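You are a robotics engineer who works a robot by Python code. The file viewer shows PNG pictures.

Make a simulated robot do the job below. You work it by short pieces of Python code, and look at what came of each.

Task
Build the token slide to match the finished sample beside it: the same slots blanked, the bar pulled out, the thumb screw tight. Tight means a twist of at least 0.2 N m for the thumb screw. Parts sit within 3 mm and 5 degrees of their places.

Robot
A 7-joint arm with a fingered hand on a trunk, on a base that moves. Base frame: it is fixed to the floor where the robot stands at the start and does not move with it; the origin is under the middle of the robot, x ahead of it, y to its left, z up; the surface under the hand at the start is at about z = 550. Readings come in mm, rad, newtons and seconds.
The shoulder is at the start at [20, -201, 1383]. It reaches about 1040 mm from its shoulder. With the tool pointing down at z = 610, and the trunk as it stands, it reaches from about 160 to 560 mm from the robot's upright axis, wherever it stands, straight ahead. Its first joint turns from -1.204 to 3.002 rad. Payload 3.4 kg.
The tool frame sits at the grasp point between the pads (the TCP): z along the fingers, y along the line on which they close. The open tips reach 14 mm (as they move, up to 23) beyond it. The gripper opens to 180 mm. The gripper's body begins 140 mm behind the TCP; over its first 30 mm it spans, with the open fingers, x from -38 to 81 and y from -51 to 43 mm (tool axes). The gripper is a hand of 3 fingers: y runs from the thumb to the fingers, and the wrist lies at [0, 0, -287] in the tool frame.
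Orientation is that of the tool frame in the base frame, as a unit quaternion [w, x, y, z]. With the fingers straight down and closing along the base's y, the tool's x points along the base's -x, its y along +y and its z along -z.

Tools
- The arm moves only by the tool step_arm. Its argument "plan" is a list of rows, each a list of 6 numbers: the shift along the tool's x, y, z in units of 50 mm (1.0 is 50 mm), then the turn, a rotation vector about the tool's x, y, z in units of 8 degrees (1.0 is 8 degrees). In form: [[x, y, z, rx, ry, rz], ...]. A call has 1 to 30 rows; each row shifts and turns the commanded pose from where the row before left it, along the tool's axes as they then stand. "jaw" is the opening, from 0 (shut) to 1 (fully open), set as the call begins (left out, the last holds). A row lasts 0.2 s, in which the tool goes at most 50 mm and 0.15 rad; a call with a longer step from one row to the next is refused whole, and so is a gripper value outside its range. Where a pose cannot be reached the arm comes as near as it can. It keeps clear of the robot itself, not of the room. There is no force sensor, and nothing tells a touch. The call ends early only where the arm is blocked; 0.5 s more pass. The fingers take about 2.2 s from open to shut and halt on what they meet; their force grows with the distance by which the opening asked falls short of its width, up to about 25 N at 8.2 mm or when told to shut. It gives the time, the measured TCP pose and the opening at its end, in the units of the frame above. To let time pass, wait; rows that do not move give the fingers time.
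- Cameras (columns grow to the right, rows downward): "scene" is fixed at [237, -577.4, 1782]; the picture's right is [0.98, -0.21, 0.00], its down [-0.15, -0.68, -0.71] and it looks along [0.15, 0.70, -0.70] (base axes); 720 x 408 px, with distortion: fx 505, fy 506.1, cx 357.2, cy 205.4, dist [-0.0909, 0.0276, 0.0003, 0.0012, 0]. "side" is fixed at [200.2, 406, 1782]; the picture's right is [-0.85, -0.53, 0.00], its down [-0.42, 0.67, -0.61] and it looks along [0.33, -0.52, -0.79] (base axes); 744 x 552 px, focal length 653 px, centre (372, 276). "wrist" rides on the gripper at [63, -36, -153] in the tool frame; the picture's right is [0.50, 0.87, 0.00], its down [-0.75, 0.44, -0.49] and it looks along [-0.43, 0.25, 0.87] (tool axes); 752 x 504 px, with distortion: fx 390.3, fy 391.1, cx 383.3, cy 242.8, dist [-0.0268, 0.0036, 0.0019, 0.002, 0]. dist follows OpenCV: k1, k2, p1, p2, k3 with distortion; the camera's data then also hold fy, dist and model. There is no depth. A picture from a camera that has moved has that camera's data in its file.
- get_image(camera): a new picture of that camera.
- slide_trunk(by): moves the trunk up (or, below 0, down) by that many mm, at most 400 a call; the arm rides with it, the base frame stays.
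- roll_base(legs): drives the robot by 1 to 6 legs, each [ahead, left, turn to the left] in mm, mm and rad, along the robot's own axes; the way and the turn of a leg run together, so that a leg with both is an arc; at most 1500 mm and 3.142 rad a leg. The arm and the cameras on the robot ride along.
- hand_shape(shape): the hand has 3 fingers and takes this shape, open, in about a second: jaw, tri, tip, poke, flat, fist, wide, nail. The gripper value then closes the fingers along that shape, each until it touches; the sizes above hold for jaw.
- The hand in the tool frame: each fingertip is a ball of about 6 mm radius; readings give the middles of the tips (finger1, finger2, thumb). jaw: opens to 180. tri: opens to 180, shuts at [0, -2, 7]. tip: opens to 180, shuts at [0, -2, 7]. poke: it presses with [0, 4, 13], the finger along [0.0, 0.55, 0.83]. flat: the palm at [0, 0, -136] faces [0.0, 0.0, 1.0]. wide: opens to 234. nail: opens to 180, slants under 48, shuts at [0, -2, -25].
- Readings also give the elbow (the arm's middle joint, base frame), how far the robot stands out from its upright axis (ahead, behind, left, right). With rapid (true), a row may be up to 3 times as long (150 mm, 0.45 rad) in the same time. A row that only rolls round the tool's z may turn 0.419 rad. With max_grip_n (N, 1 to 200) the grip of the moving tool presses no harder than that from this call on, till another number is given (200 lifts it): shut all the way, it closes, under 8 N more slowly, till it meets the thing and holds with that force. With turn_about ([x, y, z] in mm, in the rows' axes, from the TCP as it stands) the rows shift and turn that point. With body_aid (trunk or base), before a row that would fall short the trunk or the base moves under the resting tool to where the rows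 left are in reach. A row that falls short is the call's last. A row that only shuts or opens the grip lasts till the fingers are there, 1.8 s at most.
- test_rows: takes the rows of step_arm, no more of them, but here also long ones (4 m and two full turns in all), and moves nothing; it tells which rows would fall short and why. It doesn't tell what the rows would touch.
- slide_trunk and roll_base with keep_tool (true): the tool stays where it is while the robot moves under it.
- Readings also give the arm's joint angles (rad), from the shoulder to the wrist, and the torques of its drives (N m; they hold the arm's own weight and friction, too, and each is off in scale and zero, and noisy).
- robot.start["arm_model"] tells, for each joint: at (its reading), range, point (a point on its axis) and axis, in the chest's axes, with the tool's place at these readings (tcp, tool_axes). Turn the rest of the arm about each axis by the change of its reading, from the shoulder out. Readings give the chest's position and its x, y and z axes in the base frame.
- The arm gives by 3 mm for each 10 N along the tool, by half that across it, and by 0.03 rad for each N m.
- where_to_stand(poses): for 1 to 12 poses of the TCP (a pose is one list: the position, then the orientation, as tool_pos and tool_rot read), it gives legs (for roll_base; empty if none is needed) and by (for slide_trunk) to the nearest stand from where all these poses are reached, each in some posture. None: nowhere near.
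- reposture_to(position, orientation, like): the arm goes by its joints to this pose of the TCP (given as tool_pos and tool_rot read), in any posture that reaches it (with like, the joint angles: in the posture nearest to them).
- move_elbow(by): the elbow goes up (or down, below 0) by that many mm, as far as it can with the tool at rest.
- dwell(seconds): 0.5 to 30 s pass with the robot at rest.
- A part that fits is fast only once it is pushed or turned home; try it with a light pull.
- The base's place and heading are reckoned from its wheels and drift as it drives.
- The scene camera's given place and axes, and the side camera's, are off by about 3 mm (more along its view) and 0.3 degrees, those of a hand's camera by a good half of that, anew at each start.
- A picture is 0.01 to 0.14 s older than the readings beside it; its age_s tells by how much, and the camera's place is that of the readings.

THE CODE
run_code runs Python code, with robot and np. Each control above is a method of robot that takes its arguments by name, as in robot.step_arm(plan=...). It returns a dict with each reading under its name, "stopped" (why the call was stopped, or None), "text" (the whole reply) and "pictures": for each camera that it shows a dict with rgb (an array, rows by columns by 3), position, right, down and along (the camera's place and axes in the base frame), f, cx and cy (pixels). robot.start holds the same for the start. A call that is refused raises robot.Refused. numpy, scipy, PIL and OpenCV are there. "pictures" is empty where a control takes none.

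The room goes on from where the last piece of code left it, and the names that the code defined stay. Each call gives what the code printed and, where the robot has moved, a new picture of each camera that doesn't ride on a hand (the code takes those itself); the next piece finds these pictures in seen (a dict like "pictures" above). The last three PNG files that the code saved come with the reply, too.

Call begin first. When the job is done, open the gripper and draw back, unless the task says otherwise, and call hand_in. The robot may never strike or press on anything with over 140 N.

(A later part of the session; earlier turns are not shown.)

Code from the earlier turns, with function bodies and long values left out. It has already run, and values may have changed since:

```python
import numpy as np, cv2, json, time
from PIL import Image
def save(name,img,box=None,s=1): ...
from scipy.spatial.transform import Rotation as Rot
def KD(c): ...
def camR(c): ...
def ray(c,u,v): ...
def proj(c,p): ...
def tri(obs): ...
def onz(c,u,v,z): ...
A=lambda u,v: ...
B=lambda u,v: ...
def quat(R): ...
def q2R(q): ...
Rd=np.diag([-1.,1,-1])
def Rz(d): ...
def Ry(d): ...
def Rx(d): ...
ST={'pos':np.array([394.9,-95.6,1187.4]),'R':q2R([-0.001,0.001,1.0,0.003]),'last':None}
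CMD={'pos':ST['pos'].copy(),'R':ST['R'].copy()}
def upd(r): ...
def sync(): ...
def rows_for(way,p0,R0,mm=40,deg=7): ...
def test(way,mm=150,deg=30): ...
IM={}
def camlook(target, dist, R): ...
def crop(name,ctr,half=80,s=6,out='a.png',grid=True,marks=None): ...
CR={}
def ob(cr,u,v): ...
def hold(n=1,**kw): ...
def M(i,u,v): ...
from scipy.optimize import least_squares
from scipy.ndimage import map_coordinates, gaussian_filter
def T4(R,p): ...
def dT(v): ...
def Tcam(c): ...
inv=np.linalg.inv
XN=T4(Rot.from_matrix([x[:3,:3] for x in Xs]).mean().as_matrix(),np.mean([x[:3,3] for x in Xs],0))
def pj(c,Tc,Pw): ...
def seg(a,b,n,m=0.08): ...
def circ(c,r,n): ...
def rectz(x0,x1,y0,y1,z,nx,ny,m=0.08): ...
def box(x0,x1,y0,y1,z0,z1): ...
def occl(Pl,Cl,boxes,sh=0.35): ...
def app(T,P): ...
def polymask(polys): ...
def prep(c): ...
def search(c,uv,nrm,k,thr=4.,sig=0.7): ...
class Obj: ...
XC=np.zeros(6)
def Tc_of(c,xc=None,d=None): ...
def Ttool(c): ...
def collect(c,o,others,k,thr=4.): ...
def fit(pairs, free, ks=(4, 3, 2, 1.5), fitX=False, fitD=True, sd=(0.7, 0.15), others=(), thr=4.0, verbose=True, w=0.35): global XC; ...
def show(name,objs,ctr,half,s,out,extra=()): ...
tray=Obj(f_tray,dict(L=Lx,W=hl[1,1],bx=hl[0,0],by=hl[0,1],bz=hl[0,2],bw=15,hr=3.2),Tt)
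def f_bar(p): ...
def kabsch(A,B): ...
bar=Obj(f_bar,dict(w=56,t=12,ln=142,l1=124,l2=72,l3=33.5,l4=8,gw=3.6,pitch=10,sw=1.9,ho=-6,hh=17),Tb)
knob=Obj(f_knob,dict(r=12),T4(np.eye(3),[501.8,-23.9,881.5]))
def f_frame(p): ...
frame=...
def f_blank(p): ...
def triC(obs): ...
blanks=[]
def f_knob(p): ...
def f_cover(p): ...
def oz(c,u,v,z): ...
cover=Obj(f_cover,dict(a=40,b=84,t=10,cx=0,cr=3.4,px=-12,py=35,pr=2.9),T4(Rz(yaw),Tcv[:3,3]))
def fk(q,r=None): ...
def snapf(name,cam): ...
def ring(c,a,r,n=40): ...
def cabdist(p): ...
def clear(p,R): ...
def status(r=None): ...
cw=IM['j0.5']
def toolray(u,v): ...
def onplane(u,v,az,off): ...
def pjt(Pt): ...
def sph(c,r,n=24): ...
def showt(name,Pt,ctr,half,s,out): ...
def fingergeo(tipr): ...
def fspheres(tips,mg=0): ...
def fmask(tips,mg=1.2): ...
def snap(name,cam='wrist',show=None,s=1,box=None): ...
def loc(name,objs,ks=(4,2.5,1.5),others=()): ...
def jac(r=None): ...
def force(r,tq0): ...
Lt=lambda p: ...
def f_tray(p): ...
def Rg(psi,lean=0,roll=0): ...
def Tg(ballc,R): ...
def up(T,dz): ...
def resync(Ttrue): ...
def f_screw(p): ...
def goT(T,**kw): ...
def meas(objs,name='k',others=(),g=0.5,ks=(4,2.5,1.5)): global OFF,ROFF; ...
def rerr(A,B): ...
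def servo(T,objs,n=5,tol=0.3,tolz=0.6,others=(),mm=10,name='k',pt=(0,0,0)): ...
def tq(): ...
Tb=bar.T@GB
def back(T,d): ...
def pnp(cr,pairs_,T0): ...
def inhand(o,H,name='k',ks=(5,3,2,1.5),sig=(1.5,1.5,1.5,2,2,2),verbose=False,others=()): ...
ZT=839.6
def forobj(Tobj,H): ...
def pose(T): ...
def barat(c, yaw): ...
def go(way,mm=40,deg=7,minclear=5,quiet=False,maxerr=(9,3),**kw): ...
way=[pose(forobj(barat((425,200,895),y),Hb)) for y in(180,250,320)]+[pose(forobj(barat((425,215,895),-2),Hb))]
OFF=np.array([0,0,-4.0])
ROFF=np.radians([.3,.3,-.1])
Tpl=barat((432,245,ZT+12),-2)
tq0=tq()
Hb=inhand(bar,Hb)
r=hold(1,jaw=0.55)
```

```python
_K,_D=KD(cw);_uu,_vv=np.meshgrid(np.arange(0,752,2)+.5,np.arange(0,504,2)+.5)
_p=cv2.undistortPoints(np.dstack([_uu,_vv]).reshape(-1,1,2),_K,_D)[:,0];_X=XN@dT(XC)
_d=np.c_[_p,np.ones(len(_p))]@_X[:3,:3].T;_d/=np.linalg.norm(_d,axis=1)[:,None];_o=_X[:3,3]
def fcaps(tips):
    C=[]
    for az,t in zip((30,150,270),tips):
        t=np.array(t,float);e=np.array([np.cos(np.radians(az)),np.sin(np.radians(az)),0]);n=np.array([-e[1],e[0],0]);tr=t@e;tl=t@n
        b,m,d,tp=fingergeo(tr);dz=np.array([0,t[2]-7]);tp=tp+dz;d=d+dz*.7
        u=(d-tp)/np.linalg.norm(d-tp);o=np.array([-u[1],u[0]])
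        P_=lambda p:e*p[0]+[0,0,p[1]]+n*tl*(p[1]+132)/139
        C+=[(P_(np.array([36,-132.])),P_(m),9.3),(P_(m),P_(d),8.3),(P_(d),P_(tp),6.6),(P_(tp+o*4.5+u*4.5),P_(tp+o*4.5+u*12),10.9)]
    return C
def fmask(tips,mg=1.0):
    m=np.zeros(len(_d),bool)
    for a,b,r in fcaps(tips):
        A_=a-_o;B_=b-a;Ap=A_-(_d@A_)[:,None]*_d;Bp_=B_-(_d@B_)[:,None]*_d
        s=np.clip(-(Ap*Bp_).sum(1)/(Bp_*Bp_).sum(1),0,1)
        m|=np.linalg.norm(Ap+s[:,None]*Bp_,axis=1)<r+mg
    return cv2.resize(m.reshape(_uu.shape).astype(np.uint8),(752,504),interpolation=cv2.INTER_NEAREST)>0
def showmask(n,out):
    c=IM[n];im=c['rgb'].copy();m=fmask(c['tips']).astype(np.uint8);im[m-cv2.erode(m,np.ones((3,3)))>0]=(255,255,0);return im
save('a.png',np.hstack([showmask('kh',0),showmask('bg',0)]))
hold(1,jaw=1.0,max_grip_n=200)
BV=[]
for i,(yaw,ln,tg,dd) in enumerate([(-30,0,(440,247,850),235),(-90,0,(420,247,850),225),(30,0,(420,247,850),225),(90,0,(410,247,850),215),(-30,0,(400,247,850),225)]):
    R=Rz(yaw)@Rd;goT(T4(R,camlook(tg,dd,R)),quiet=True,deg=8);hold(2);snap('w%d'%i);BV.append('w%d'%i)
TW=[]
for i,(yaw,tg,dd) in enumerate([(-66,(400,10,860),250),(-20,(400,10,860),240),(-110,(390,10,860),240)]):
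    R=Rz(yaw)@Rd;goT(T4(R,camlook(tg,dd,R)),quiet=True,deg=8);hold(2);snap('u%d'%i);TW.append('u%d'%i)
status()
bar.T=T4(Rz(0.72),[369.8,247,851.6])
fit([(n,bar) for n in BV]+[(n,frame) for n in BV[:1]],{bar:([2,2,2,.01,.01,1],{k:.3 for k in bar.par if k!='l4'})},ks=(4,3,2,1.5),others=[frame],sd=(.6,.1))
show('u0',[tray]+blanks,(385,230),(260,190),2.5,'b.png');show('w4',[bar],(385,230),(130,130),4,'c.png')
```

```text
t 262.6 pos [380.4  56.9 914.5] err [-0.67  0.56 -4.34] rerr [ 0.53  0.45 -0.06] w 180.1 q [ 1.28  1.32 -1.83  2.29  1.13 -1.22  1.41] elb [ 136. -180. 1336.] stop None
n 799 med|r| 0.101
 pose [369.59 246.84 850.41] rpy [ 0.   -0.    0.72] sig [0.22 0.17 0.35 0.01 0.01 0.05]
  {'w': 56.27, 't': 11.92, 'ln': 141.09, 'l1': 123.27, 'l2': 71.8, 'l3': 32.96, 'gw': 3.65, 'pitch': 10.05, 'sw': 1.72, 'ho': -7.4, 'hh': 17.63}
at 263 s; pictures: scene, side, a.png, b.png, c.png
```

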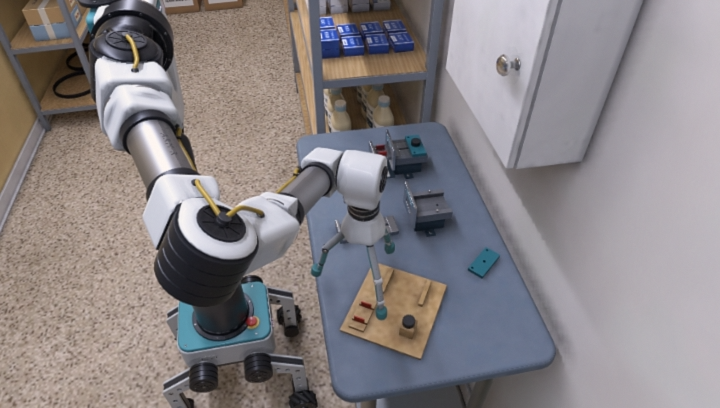

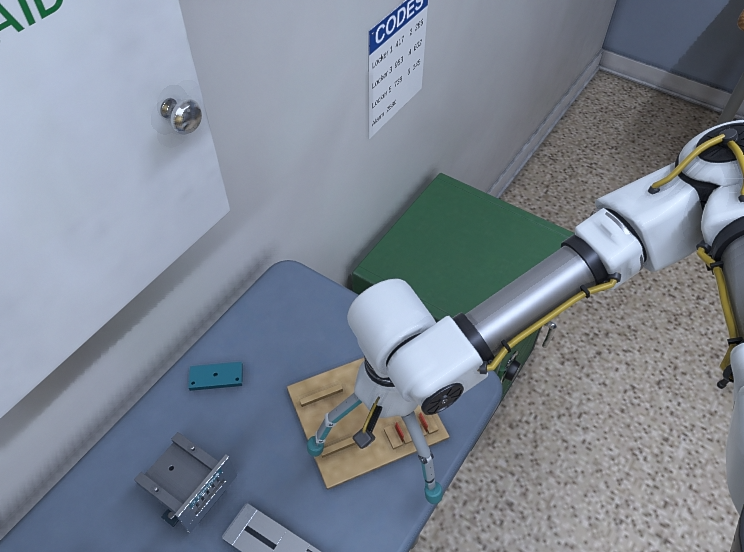

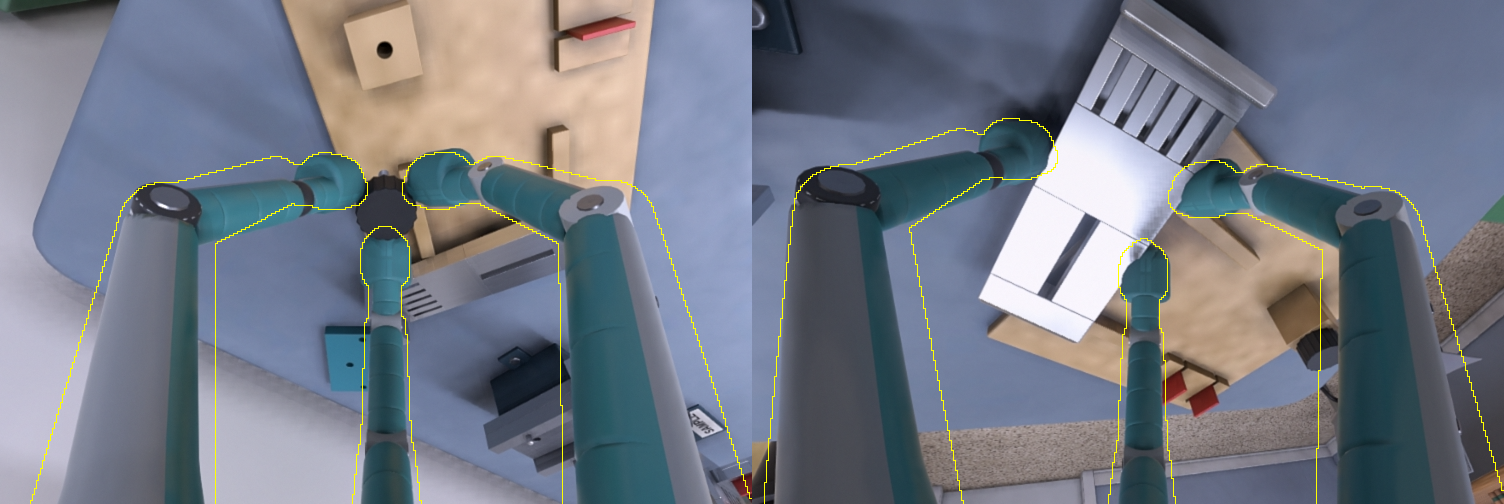

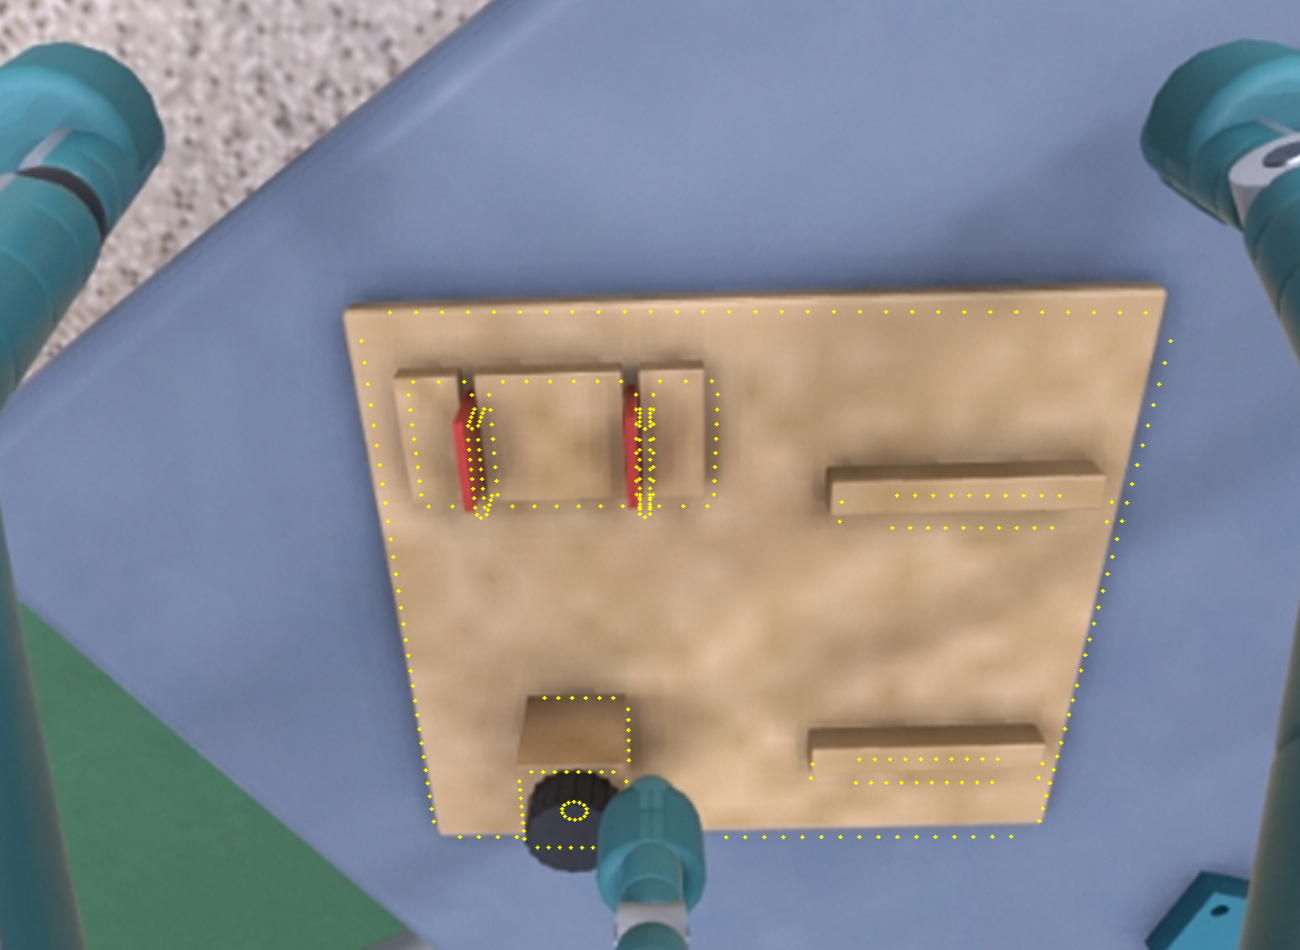

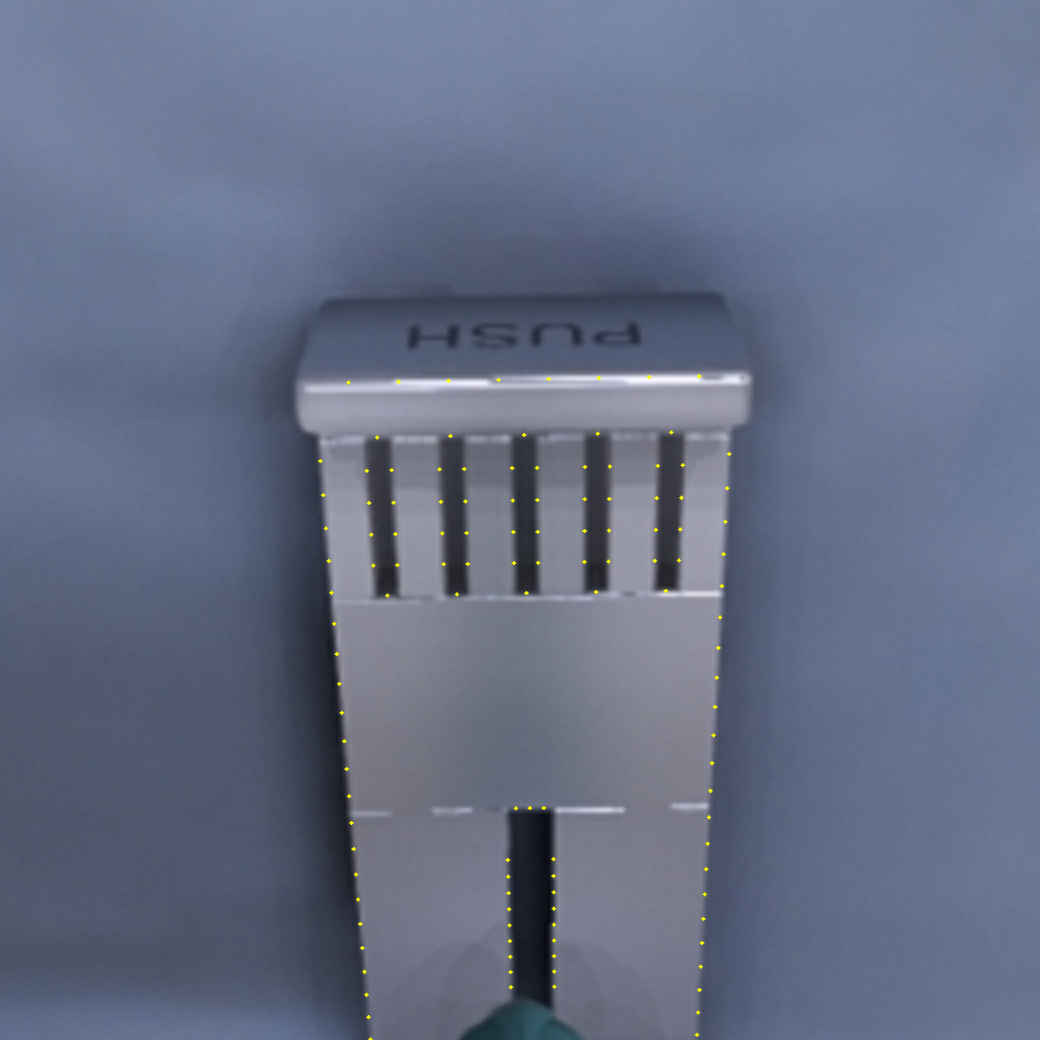

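```python
Told=tray.T.copy();cu=CR['b.png']
tray.T=pnp(cu,[((0,0,0),(345,311)),((0,200.3,0),(1166,291)),((180.3,0,0),(441,835)),((180.3,200.3,0),(1042,823))],tray.T)
yaw=Rot.from_matrix(tray.T[:3,:3]).as_euler('xyz',degrees=True)[2];tray.T=T4(Rz(yaw),[*oz(*ob(cu,345,311),844.7)[:2],844.7])
Dm=tray.T@inv(Told)
for o in blanks+[knob]: o.T=Dm@o.T
def f_blank(p):
    a=p['l']/2;b=p['t']/2;h=p['h']
    E=[seg((-a,s*b,z),(a,s*b,z),14,.06) for s in(1,-1) for z in(0,-h)]+[seg((s*a,-b,z),(s*a,b,z),3,.3) for s in(1,-1) for z in(0,-h)]+[seg((s*a,u*b,0),(s*a,u*b,-h),9,.08) for s in(1,-1) for u in(1,-1)]
    return np.vstack(E),[box(-a,a,-b,b,-h,0)]
for b in blanks: b.fn=f_blank;b.par=dict(l=23.8,t=2.45,h=23)
allo=[tray,knob,bar,frame,cover]+blanks
fit([(n,tray) for n in TW],{tray:([2,2,.3,.02,.02,1],{})},ks=(5,3,2,1.5),others=allo)
fit([(n,b) for n in TW for b in blanks+[knob]],{blanks[0]:([1,1,.3,2,.2,1],{}),blanks[1]:([1,1,.3,2,.2,1],{}),knob:([1,1,1,.5,.5,.01],{})},ks=(3,2,1.5),others=allo,fitD=False)
print([Lt(b.T[:3,3]) for b in blanks+[knob]])
OFF=np.array([-.3,0,-4.0]);ROFF=np.radians([.45,.35,-.06])
def yawof(T): return Rot.from_matrix(T[:3,:3]).as_euler('xyz',degrees=True)[2]
def blankgrasp(b):
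    y=yawof(b.T);return Tg(app(b.T,np.array([[9.6,0,-4.5]]))[0],Rg(y))
b=blanks[1];Tbl=blankgrasp(b)
goT(up(Tbl,45),jaw=0.12)
for j in(0.05,0.02,0.12,0.01):
    r=hold(6,jaw=j,max_grip_n=6);print(j,r['gripper_width'],r['fingertips'])
snap('e1')
r=hold(3,jaw=0.12);r=hold(6,jaw=0);print(r['gripper_width'],r['fingertips']);snap('e0')
r=hold(3,jaw=0.12)
crop('e1',(385,215),(70,60),5,'a.png');crop('e0',(385,215),(70,60),5,'b.png');save('a.png',np.hstack([np.array(Image.open(x)) for x in('a.png','b.png')]))
T_=servo(up(Tbl,16),[tray]+blanks+[knob],others=allo,n=2,tol=.5)
show('k',[tray]+blanks,(385,200),(110,90),5,'b.png')
```

```text
pnp res 0.28
n 641 med|r| 0.1
 pose [314.87 -22.2  845.03] rpy [  0.01  -0.   -34.56] sig [0.42 0.41 0.24 0.02 0.02 0.09]
n 444 med|r| 0.144
 pose [358.6  -16.   867.97] rpy [  0.36  -0.32 -34.37] sig [0.09 0.05 0.12 0.67 0.19 0.33]
 pose [381.38  17.07 867.95] rpy [ -0.84   0.02 -34.68] sig [0.09 0.05 0.12 0.33 0.19 0.3 ]
 pose [454.64 -56.82 888.93] rpy [0.   0.46 1.57] sig [0.17 0.16 0.21 0.39 0.37 0.01]
[array([32.49, 29.91, 22.94]), array([32.5 , 70.06, 22.91]), array([134.75,  50.77,  43.88])]
t 264.6 pos [389.4  10.4 916.1] err [-0.13 -1.15 -3.35] rerr [0.17 0.12 0.2 ] w 37.9 q [ 1.29  1.38 -1.82  2.23  1.17 -1.2   0.49] elb [ 113. -186. 1346.] stop None
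0.05 10.2 [[9.2, 4.9, 6.9], [-9.8, 6.3, 7.3], [0.3, -10.7, 7.7]]
0.02 3.1 [[7.0, 4.0, 6.6], [-5.7, 4.0, 7.0], [0.2, -8.4, 6.5]]
0.12 21.1 [[14.5, 9.9, 7.3], [-15.2, 9.2, 7.1], [-0.2, -16.5, 7.1]]
0.01 0.0 [[5.3, 4.2, 7.5], [-5.5, 4.4, 6.6], [0.1, -3.1, 6.6]]
0.2 [[4.3, 4.2, 7.4], [-4.7, 4.3, 6.5], [-0.1, -2.6, 8.6]]
  servo [-0.56 -0.88 -0.96] [-0.21 -0.16  0.12] (288, np.float64(0.19))
  servo [-0.34 -0.81 -0.35] [-0.21 -0.22  0.12] (286, np.float64(0.18))
at 280 s; pictures: scene, side, a.png, b.png
```

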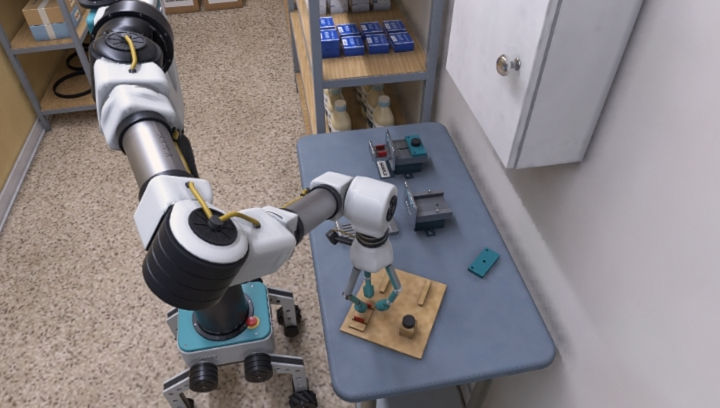

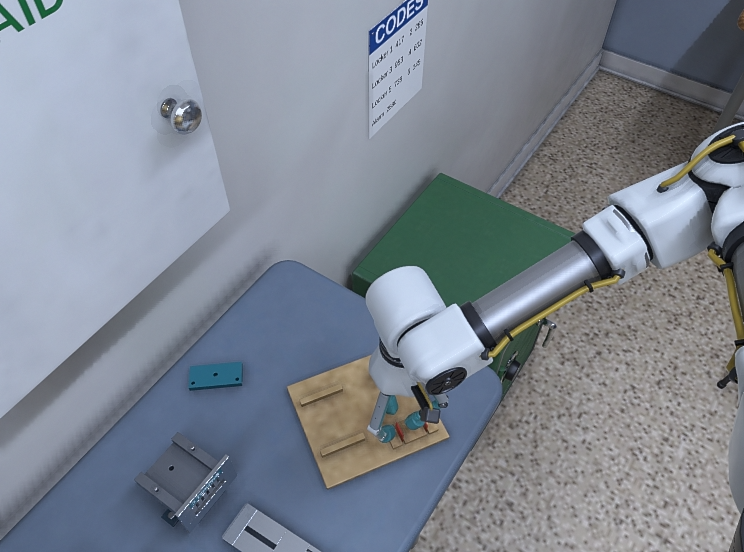

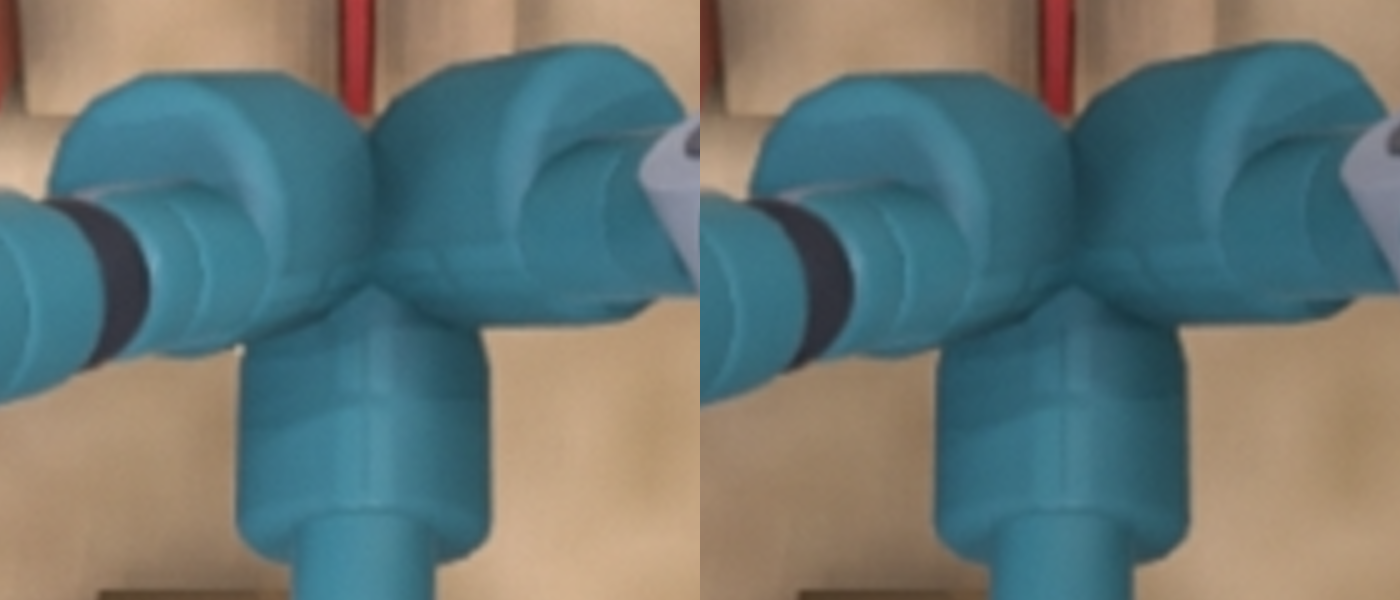

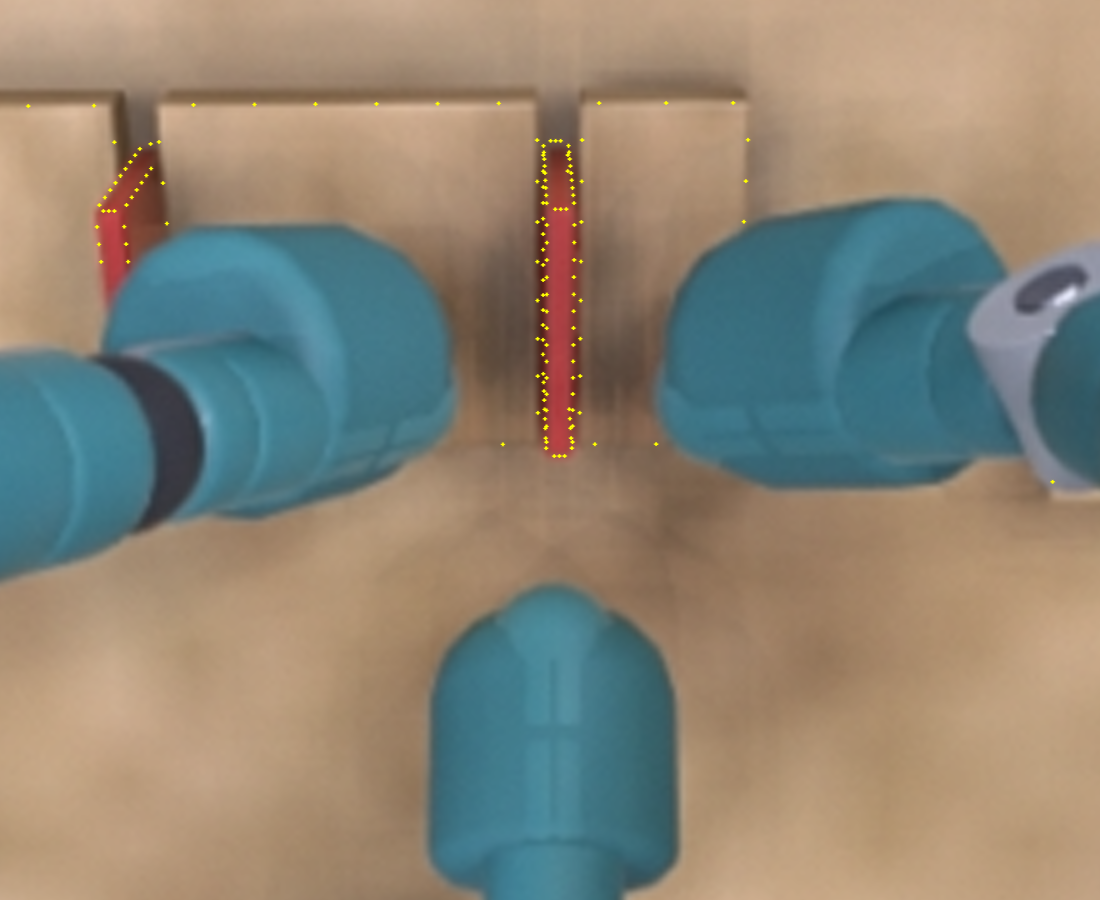

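```python
FT=[tray,knob,blanks[0]]
T_=servo(Tbl,FT+[b],others=allo,n=5,tol=.35,mm=6)
r=hold(3,jaw=0.06);print(r['gripper_width'],r['fingertips'])
T_=servo(Tbl,FT+[b],others=allo,n=3,tol=.35,mm=6);IM['pre']=IM['k']
r=hold(5,jaw=0.0,max_grip_n=6);print(r['t'],r['gripper_width'],r['fingertips'])
r=hold(5);print(r['t'],r['gripper_width'],r['fingertips'])
T_=meas(FT,others=allo,g=0)
show('pre',[b],(385,200),(50,60),7,'a.png');show('k',[b],(385,200),(50,60),7,'b.png');save('a.png',np.hstack([np.array(Image.open(x)) for x in('a.png','b.png')]));import os;os.remove('b.png')
```

```text
servo [ 0.36  0.62 -0.22] [-0.05  0.34  0.15] (293, np.float64(0.17))
  servo [-0.03  0.27  0.39] [-0.05  0.07 -0.22] (286, np.float64(0.19))
10.6 [[10.8, 5.9, 7.3], [-10.5, 5.1, 7.1], [-0.3, -12.0, 7.3]]
  servo [ 0.15 -0.57 -0.18] [ 0.12  0.02 -0.11] (265, np.float64(0.29))
  servo [ 0.18 -0.47 -0.15] [ 0.11  0.01 -0.1 ] (264, np.float64(0.27))
  servo [-0.63 -0.18 -0.54] [ 0.12 -0.02 -0.07] (253, np.float64(0.26))
289.9 0.0 [[4.8, 3.4, 7.9], [-4.3, 3.6, 6.7], [0.0, -5.8, 6.4]]
291.0 0.1 [[5.4, 2.6, 7.8], [-4.1, 1.8, 6.0], [0.0, -5.8, 6.4]]
at 291 s; pictures: scene, side, a.png
```

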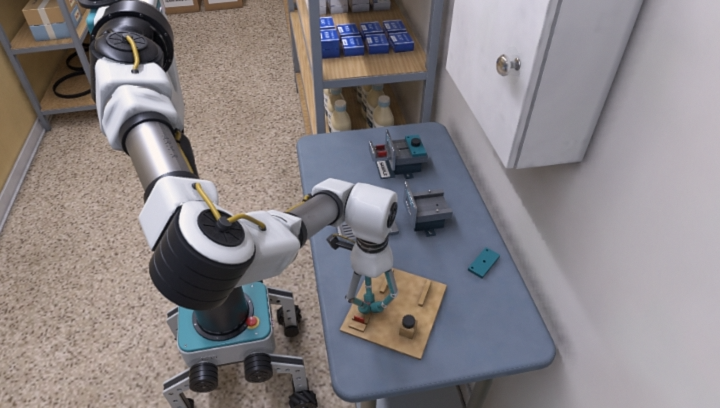

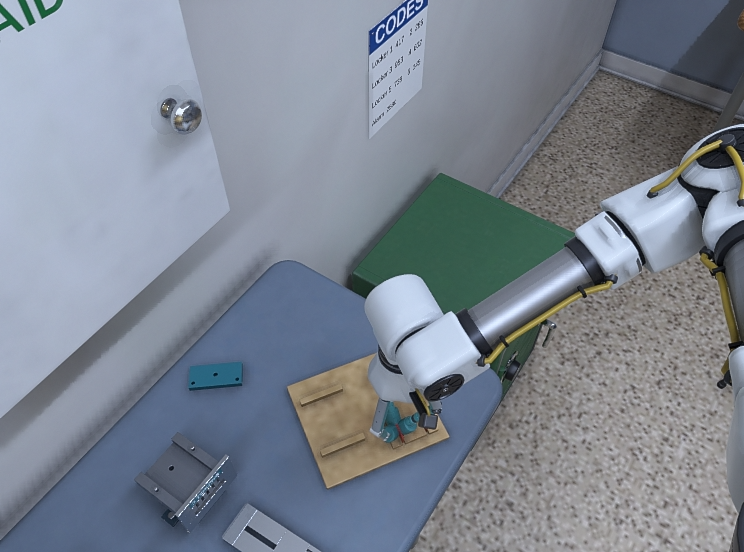

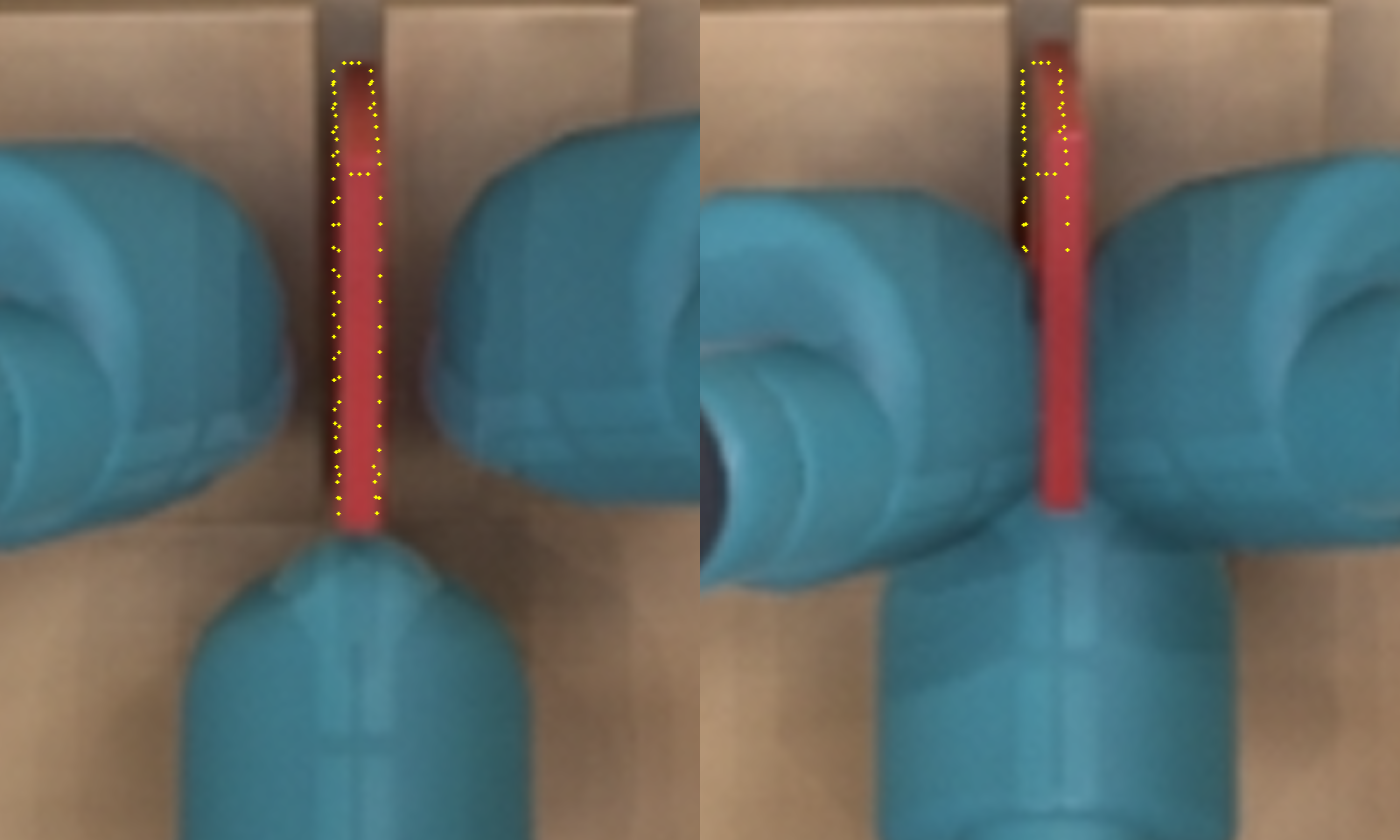

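```python
Hk=inv(T_)@b.T@T4(np.eye(3),[-1.4,1.0,0])
Hk=inhand(b,Hk,ks=(3,2,1.5),sig=(1,1,.4,3,2,2))
goT(up(Tbl,10),mm=3,quiet=True);goT(up(Tbl,40),mm=10);hold(3);print(ST['last']['fingertips'])
T_=meas(FT,others=FT,g=.3);Hk=inhand(b,Hk,ks=(3,2,1.5),sig=(1,1,.4,3,2,2));IM['h1']=IM['k']
print('rpy',Rot.from_matrix(b.T[:3,:3]).as_euler('xyz',degrees=True))
show('k',[b],(385,185),(30,50),10,'a.png');crop('k',(385,185),(30,50),10,'b.png');save('a.png',np.hstack([np.array(Image.open(x)) for x in('a.png','b.png')]));os.remove('b.png')
snap('x1','scene');snap('x2','side');show('x1',[b],b.T[:3,3],20,16,'b.png');show('x2',[b],b.T[:3,3],20,16,'c.png');save('b.png',np.hstack([np.array(Image.open(x)) for x in('b.png','c.png')]));os.remove('c.png')
```

```text
in-hand change [-0.93  0.13 -0.04] [ 0.46 -2.22  0.91] 51 0.22
t 293.3 pos [388.8  12.4 910.3] err [-1.18 -0.41 -5.57] rerr [ 0.4   0.25 -0.38] w 0.0 q [ 1.32  1.38 -1.87  2.23  1.17 -1.19  0.51] elb [ 116. -186. 1345.] stop None
[[6.1, 3.3, 7.2], [-4.2, 2.1, 6.8], [0.0, -5.8, 6.4]]
  in-hand change [-0.   -0.4   0.01] [ 0.31  0.11 -0.58] 34 0.28
rpy [ -0.08  -2.12 -34.35]
at 294 s; pictures: scene, side, a.png, b.png
```

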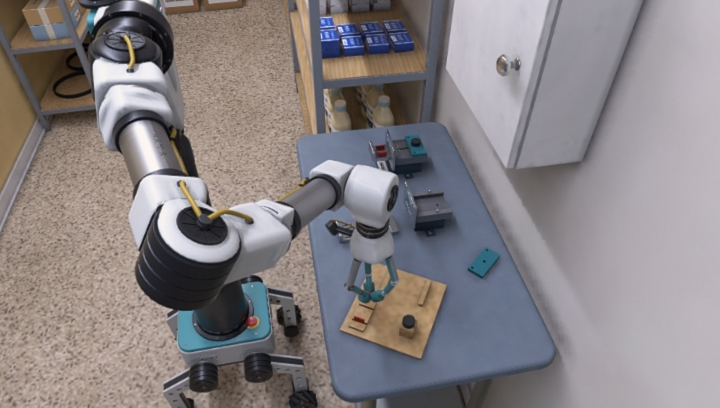

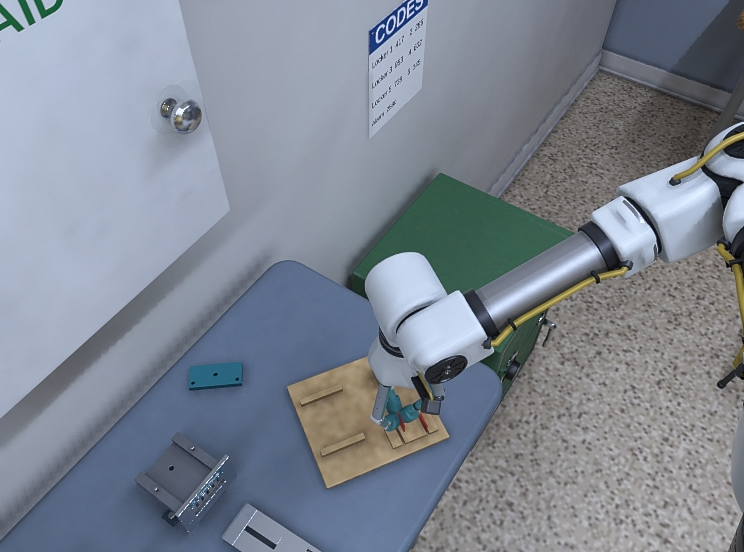

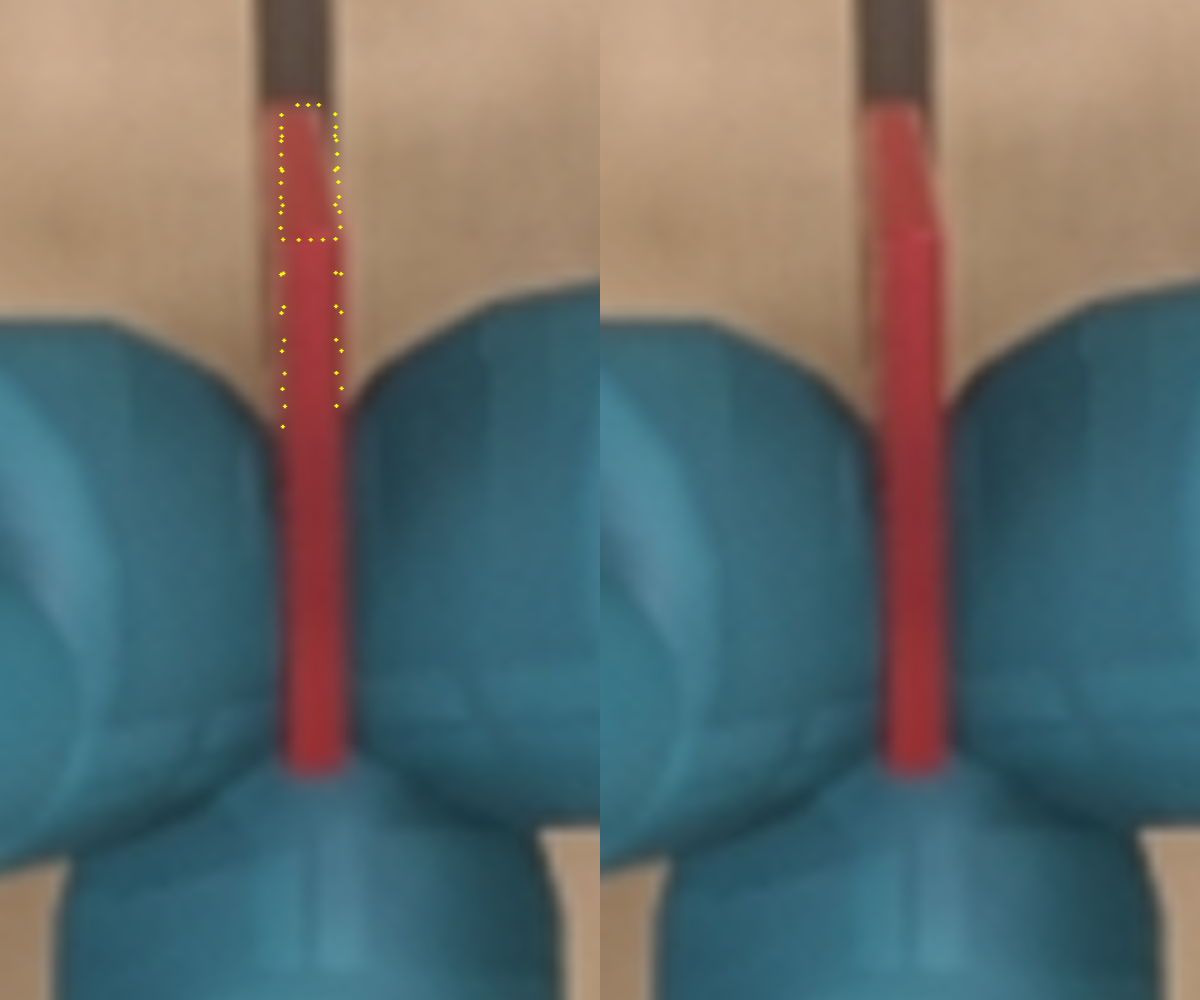

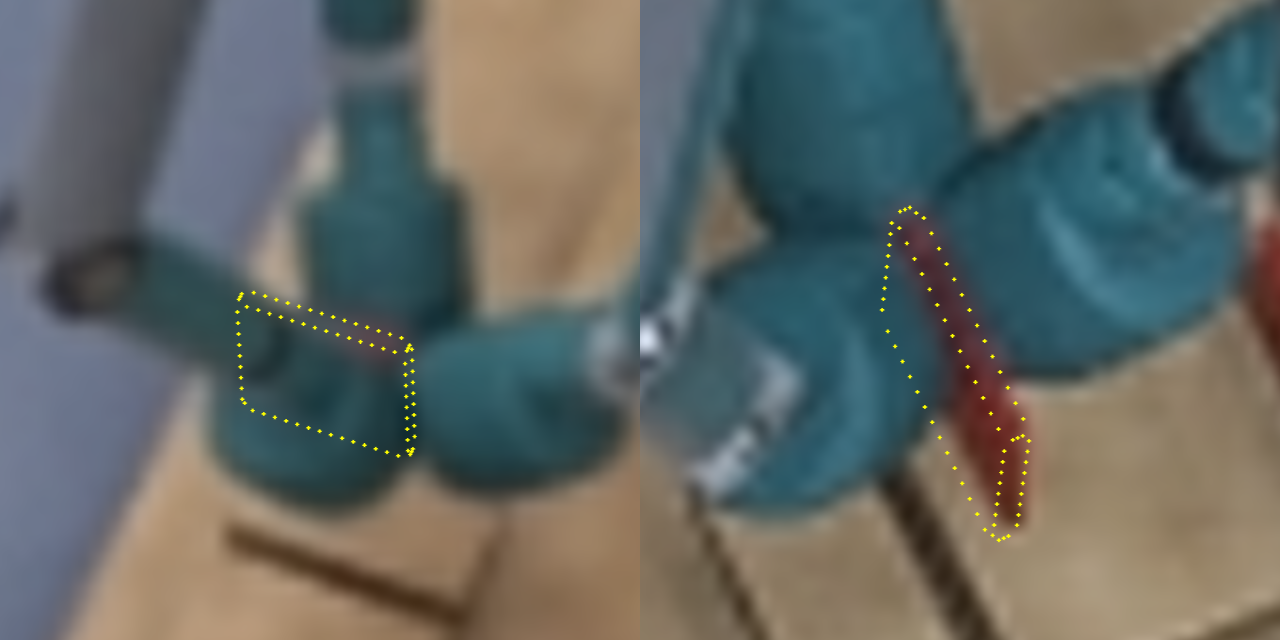

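```python
from scipy.spatial import ConvexHull
from skimage import measure as _skm
```

```text
Traceback (most recent call last):
  File "code47", line 3, in <module>
    from skimage import measure as _skm
ModuleNotFoundError: No module named 'skimage'
at 294 s; pictures: none, as the robot has not moved
```

```python
def redfit(name,H,prior=(1.5,1.5,.3,5,3,4),verbose=True,usecorner=True):
    c=IM[name];Xc=XN@dT(XC);p=blanks[0].par;a=p['l']/2;t=1.3;h=p['h']
    Cn=np.array([(x,y,z) for x in(-a,a) for y in(-t,t) for z in(0,-h)])
    uv=pj(c,Xc,app(H,Cn));x0,y0=np.floor(uv.min(0)-9).astype(int);x1,y1=np.ceil(uv.max(0)+9).astype(int);s=8
    im=c['rgb'].astype(np.float32);sub=cv2.resize(im[y0:y1,x0:x1],None,fx=s,fy=s,interpolation=cv2.INTER_CUBIC)
    red=sub[...,0]-0.5*(sub[...,1]+sub[...,2])
    # local half level between the blank and its surround
    k=np.ones((5*s+1,5*s+1),np.uint8);hi=cv2.dilate(red,k);lo=cv2.erode(red,k)
    m=((red>(hi+lo)/2)&(hi>55)&(red/(sub.sum(2)+1)>0.13)).astype(np.uint8)|((red>hi*0.8)&(hi>55)&(red/(sub.sum(2)+1)>0.2)).astype(np.uint8)
    cs,_=cv2.findContours(m,cv2.RETR_EXTERNAL,cv2.CHAIN_APPROX_NONE);cn=max(cs,key=cv2.contourArea)[::3,0].astype(float)
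    cn=(cn+.5)/s-.5+[x0,y0]
    def corner_v(Hh):
        q=pj(c,Xc,app(Hh,np.array([[-a,0,0.]])))[0];vs=q[1]+np.arange(-3,3.01,.1)
        g=map_coordinates(im[...,0]-im[...,1]*0.5,[vs,np.full(len(vs),q[0])],order=3);return vs[np.abs(np.gradient(gaussian_filter(g,4)))[5:-5].argmax()+5]
    def res(x):
        Hh=H@dT(x);u=pj(c,Xc,app(Hh,Cn));eq=ConvexHull(u).equations
        d=(cn@eq[:,:2].T+eq[:,2]);i=d.argmax(1);dd=d.max(1)
        w=np.where(np.abs(eq[i,1])>0.8,1.0,0.5)
        return np.r_[w*dd/0.6/np.sqrt(1+(dd/0.6)**2),x/np.array(prior)]
    sol=least_squares(res,np.zeros(6),diff_step=None,x_scale=np.array(prior));H2=H@dT(sol.x)
    if verbose: print('  red change',sol.x,'rms',np.sqrt(np.mean(sol.fun[:-6]**2)).round(2),'corner v',corner_v(H2).round(1),pj(c,Xc,app(H2,np.array([[-a,0,0.]])))[0])
    c['cn']=cn;return H2
def showred(name,objs,out,half=(34,52),s=9):
    c=IM[name];cr=show(name,objs,(385,185),half,s,out);A_=np.array(Image.open(out));crop(name,(385,185),half,s,out);B_=np.array(Image.open(out))
    save(out,np.hstack([A_,B_]))
def unmask_blank(name): IM[name]['mask']=np.zeros((504,752),bool)
for nm in('pre',):
    Hp=inv(Ttool(IM[nm]))@T4(Rz(-34.68),[381.38,17.07,867.95]);redfit(nm,Hp)
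Hk=redfit('h1',Hk)
def slotT(y,dz=0): return bar.T@T4(np.eye(3),[20.5,y,23+dz])   # blank with its lower edge dz over the bar's top
Tsl=forobj(slotT(10,25),Hk)
goT(up(Tbl,60),mm=20,quiet=True);goT(up(Tsl,15),mm=30);goT(Tsl,mm=10);hold(3)
T_=meas([bar],g=.8);print(ST['n']);Hk=redfit('k',Hk);b.T=T_@Hk;print((inv(bar.T)@b.T)[:3,3],Rot.from_matrix((inv(bar.T)@b.T)[:3,:3]).as_euler('xyz',degrees=True))
show('k',[bar],(385,200),(170,150),3,'b.png');unmask_blank('k');showred('k',[b],'a.png')
```

```text
red change [-1.02  0.07 -0.09  0.84 -3.63 -0.15] rms 0.18 corner v 161.3 [386.13 161.38]
  red change [-0.05  0.02 -0.   -0.38 -0.16  0.2 ] rms 0.28 corner v 157.3 [385.52 158.35]
t 297.2 pos [403.1 256.1 916.8] err [ 0.51 -1.46 -3.45] rerr [ 0.51  0.02 -0.08] w 0.0 q [ 1.33  0.82 -1.86  2.25  1.17 -1.32  0.45] elb [ 292.  -74. 1307.] stop None
t 298.4 pos [402.8 255.7 901.2] err [ 0.21 -1.86 -4.05] rerr [ 0.36 -0.06 -0.22] w 0.0 q [ 1.3   0.81 -1.87  2.22  1.14 -1.3   0.45] elb [ 292.  -73. 1298.] stop None
(99, np.float64(0.18))
  red change [-0.75  0.05 -0.04  0.01 -2.82  0.04] rms 0.19 corner v 157.5 [385.58 156.16]
[21.12  9.17 49.21] [ 0.06 -3.08  0.1 ]
at 299 s; pictures: scene, side, b.png, a.png
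```

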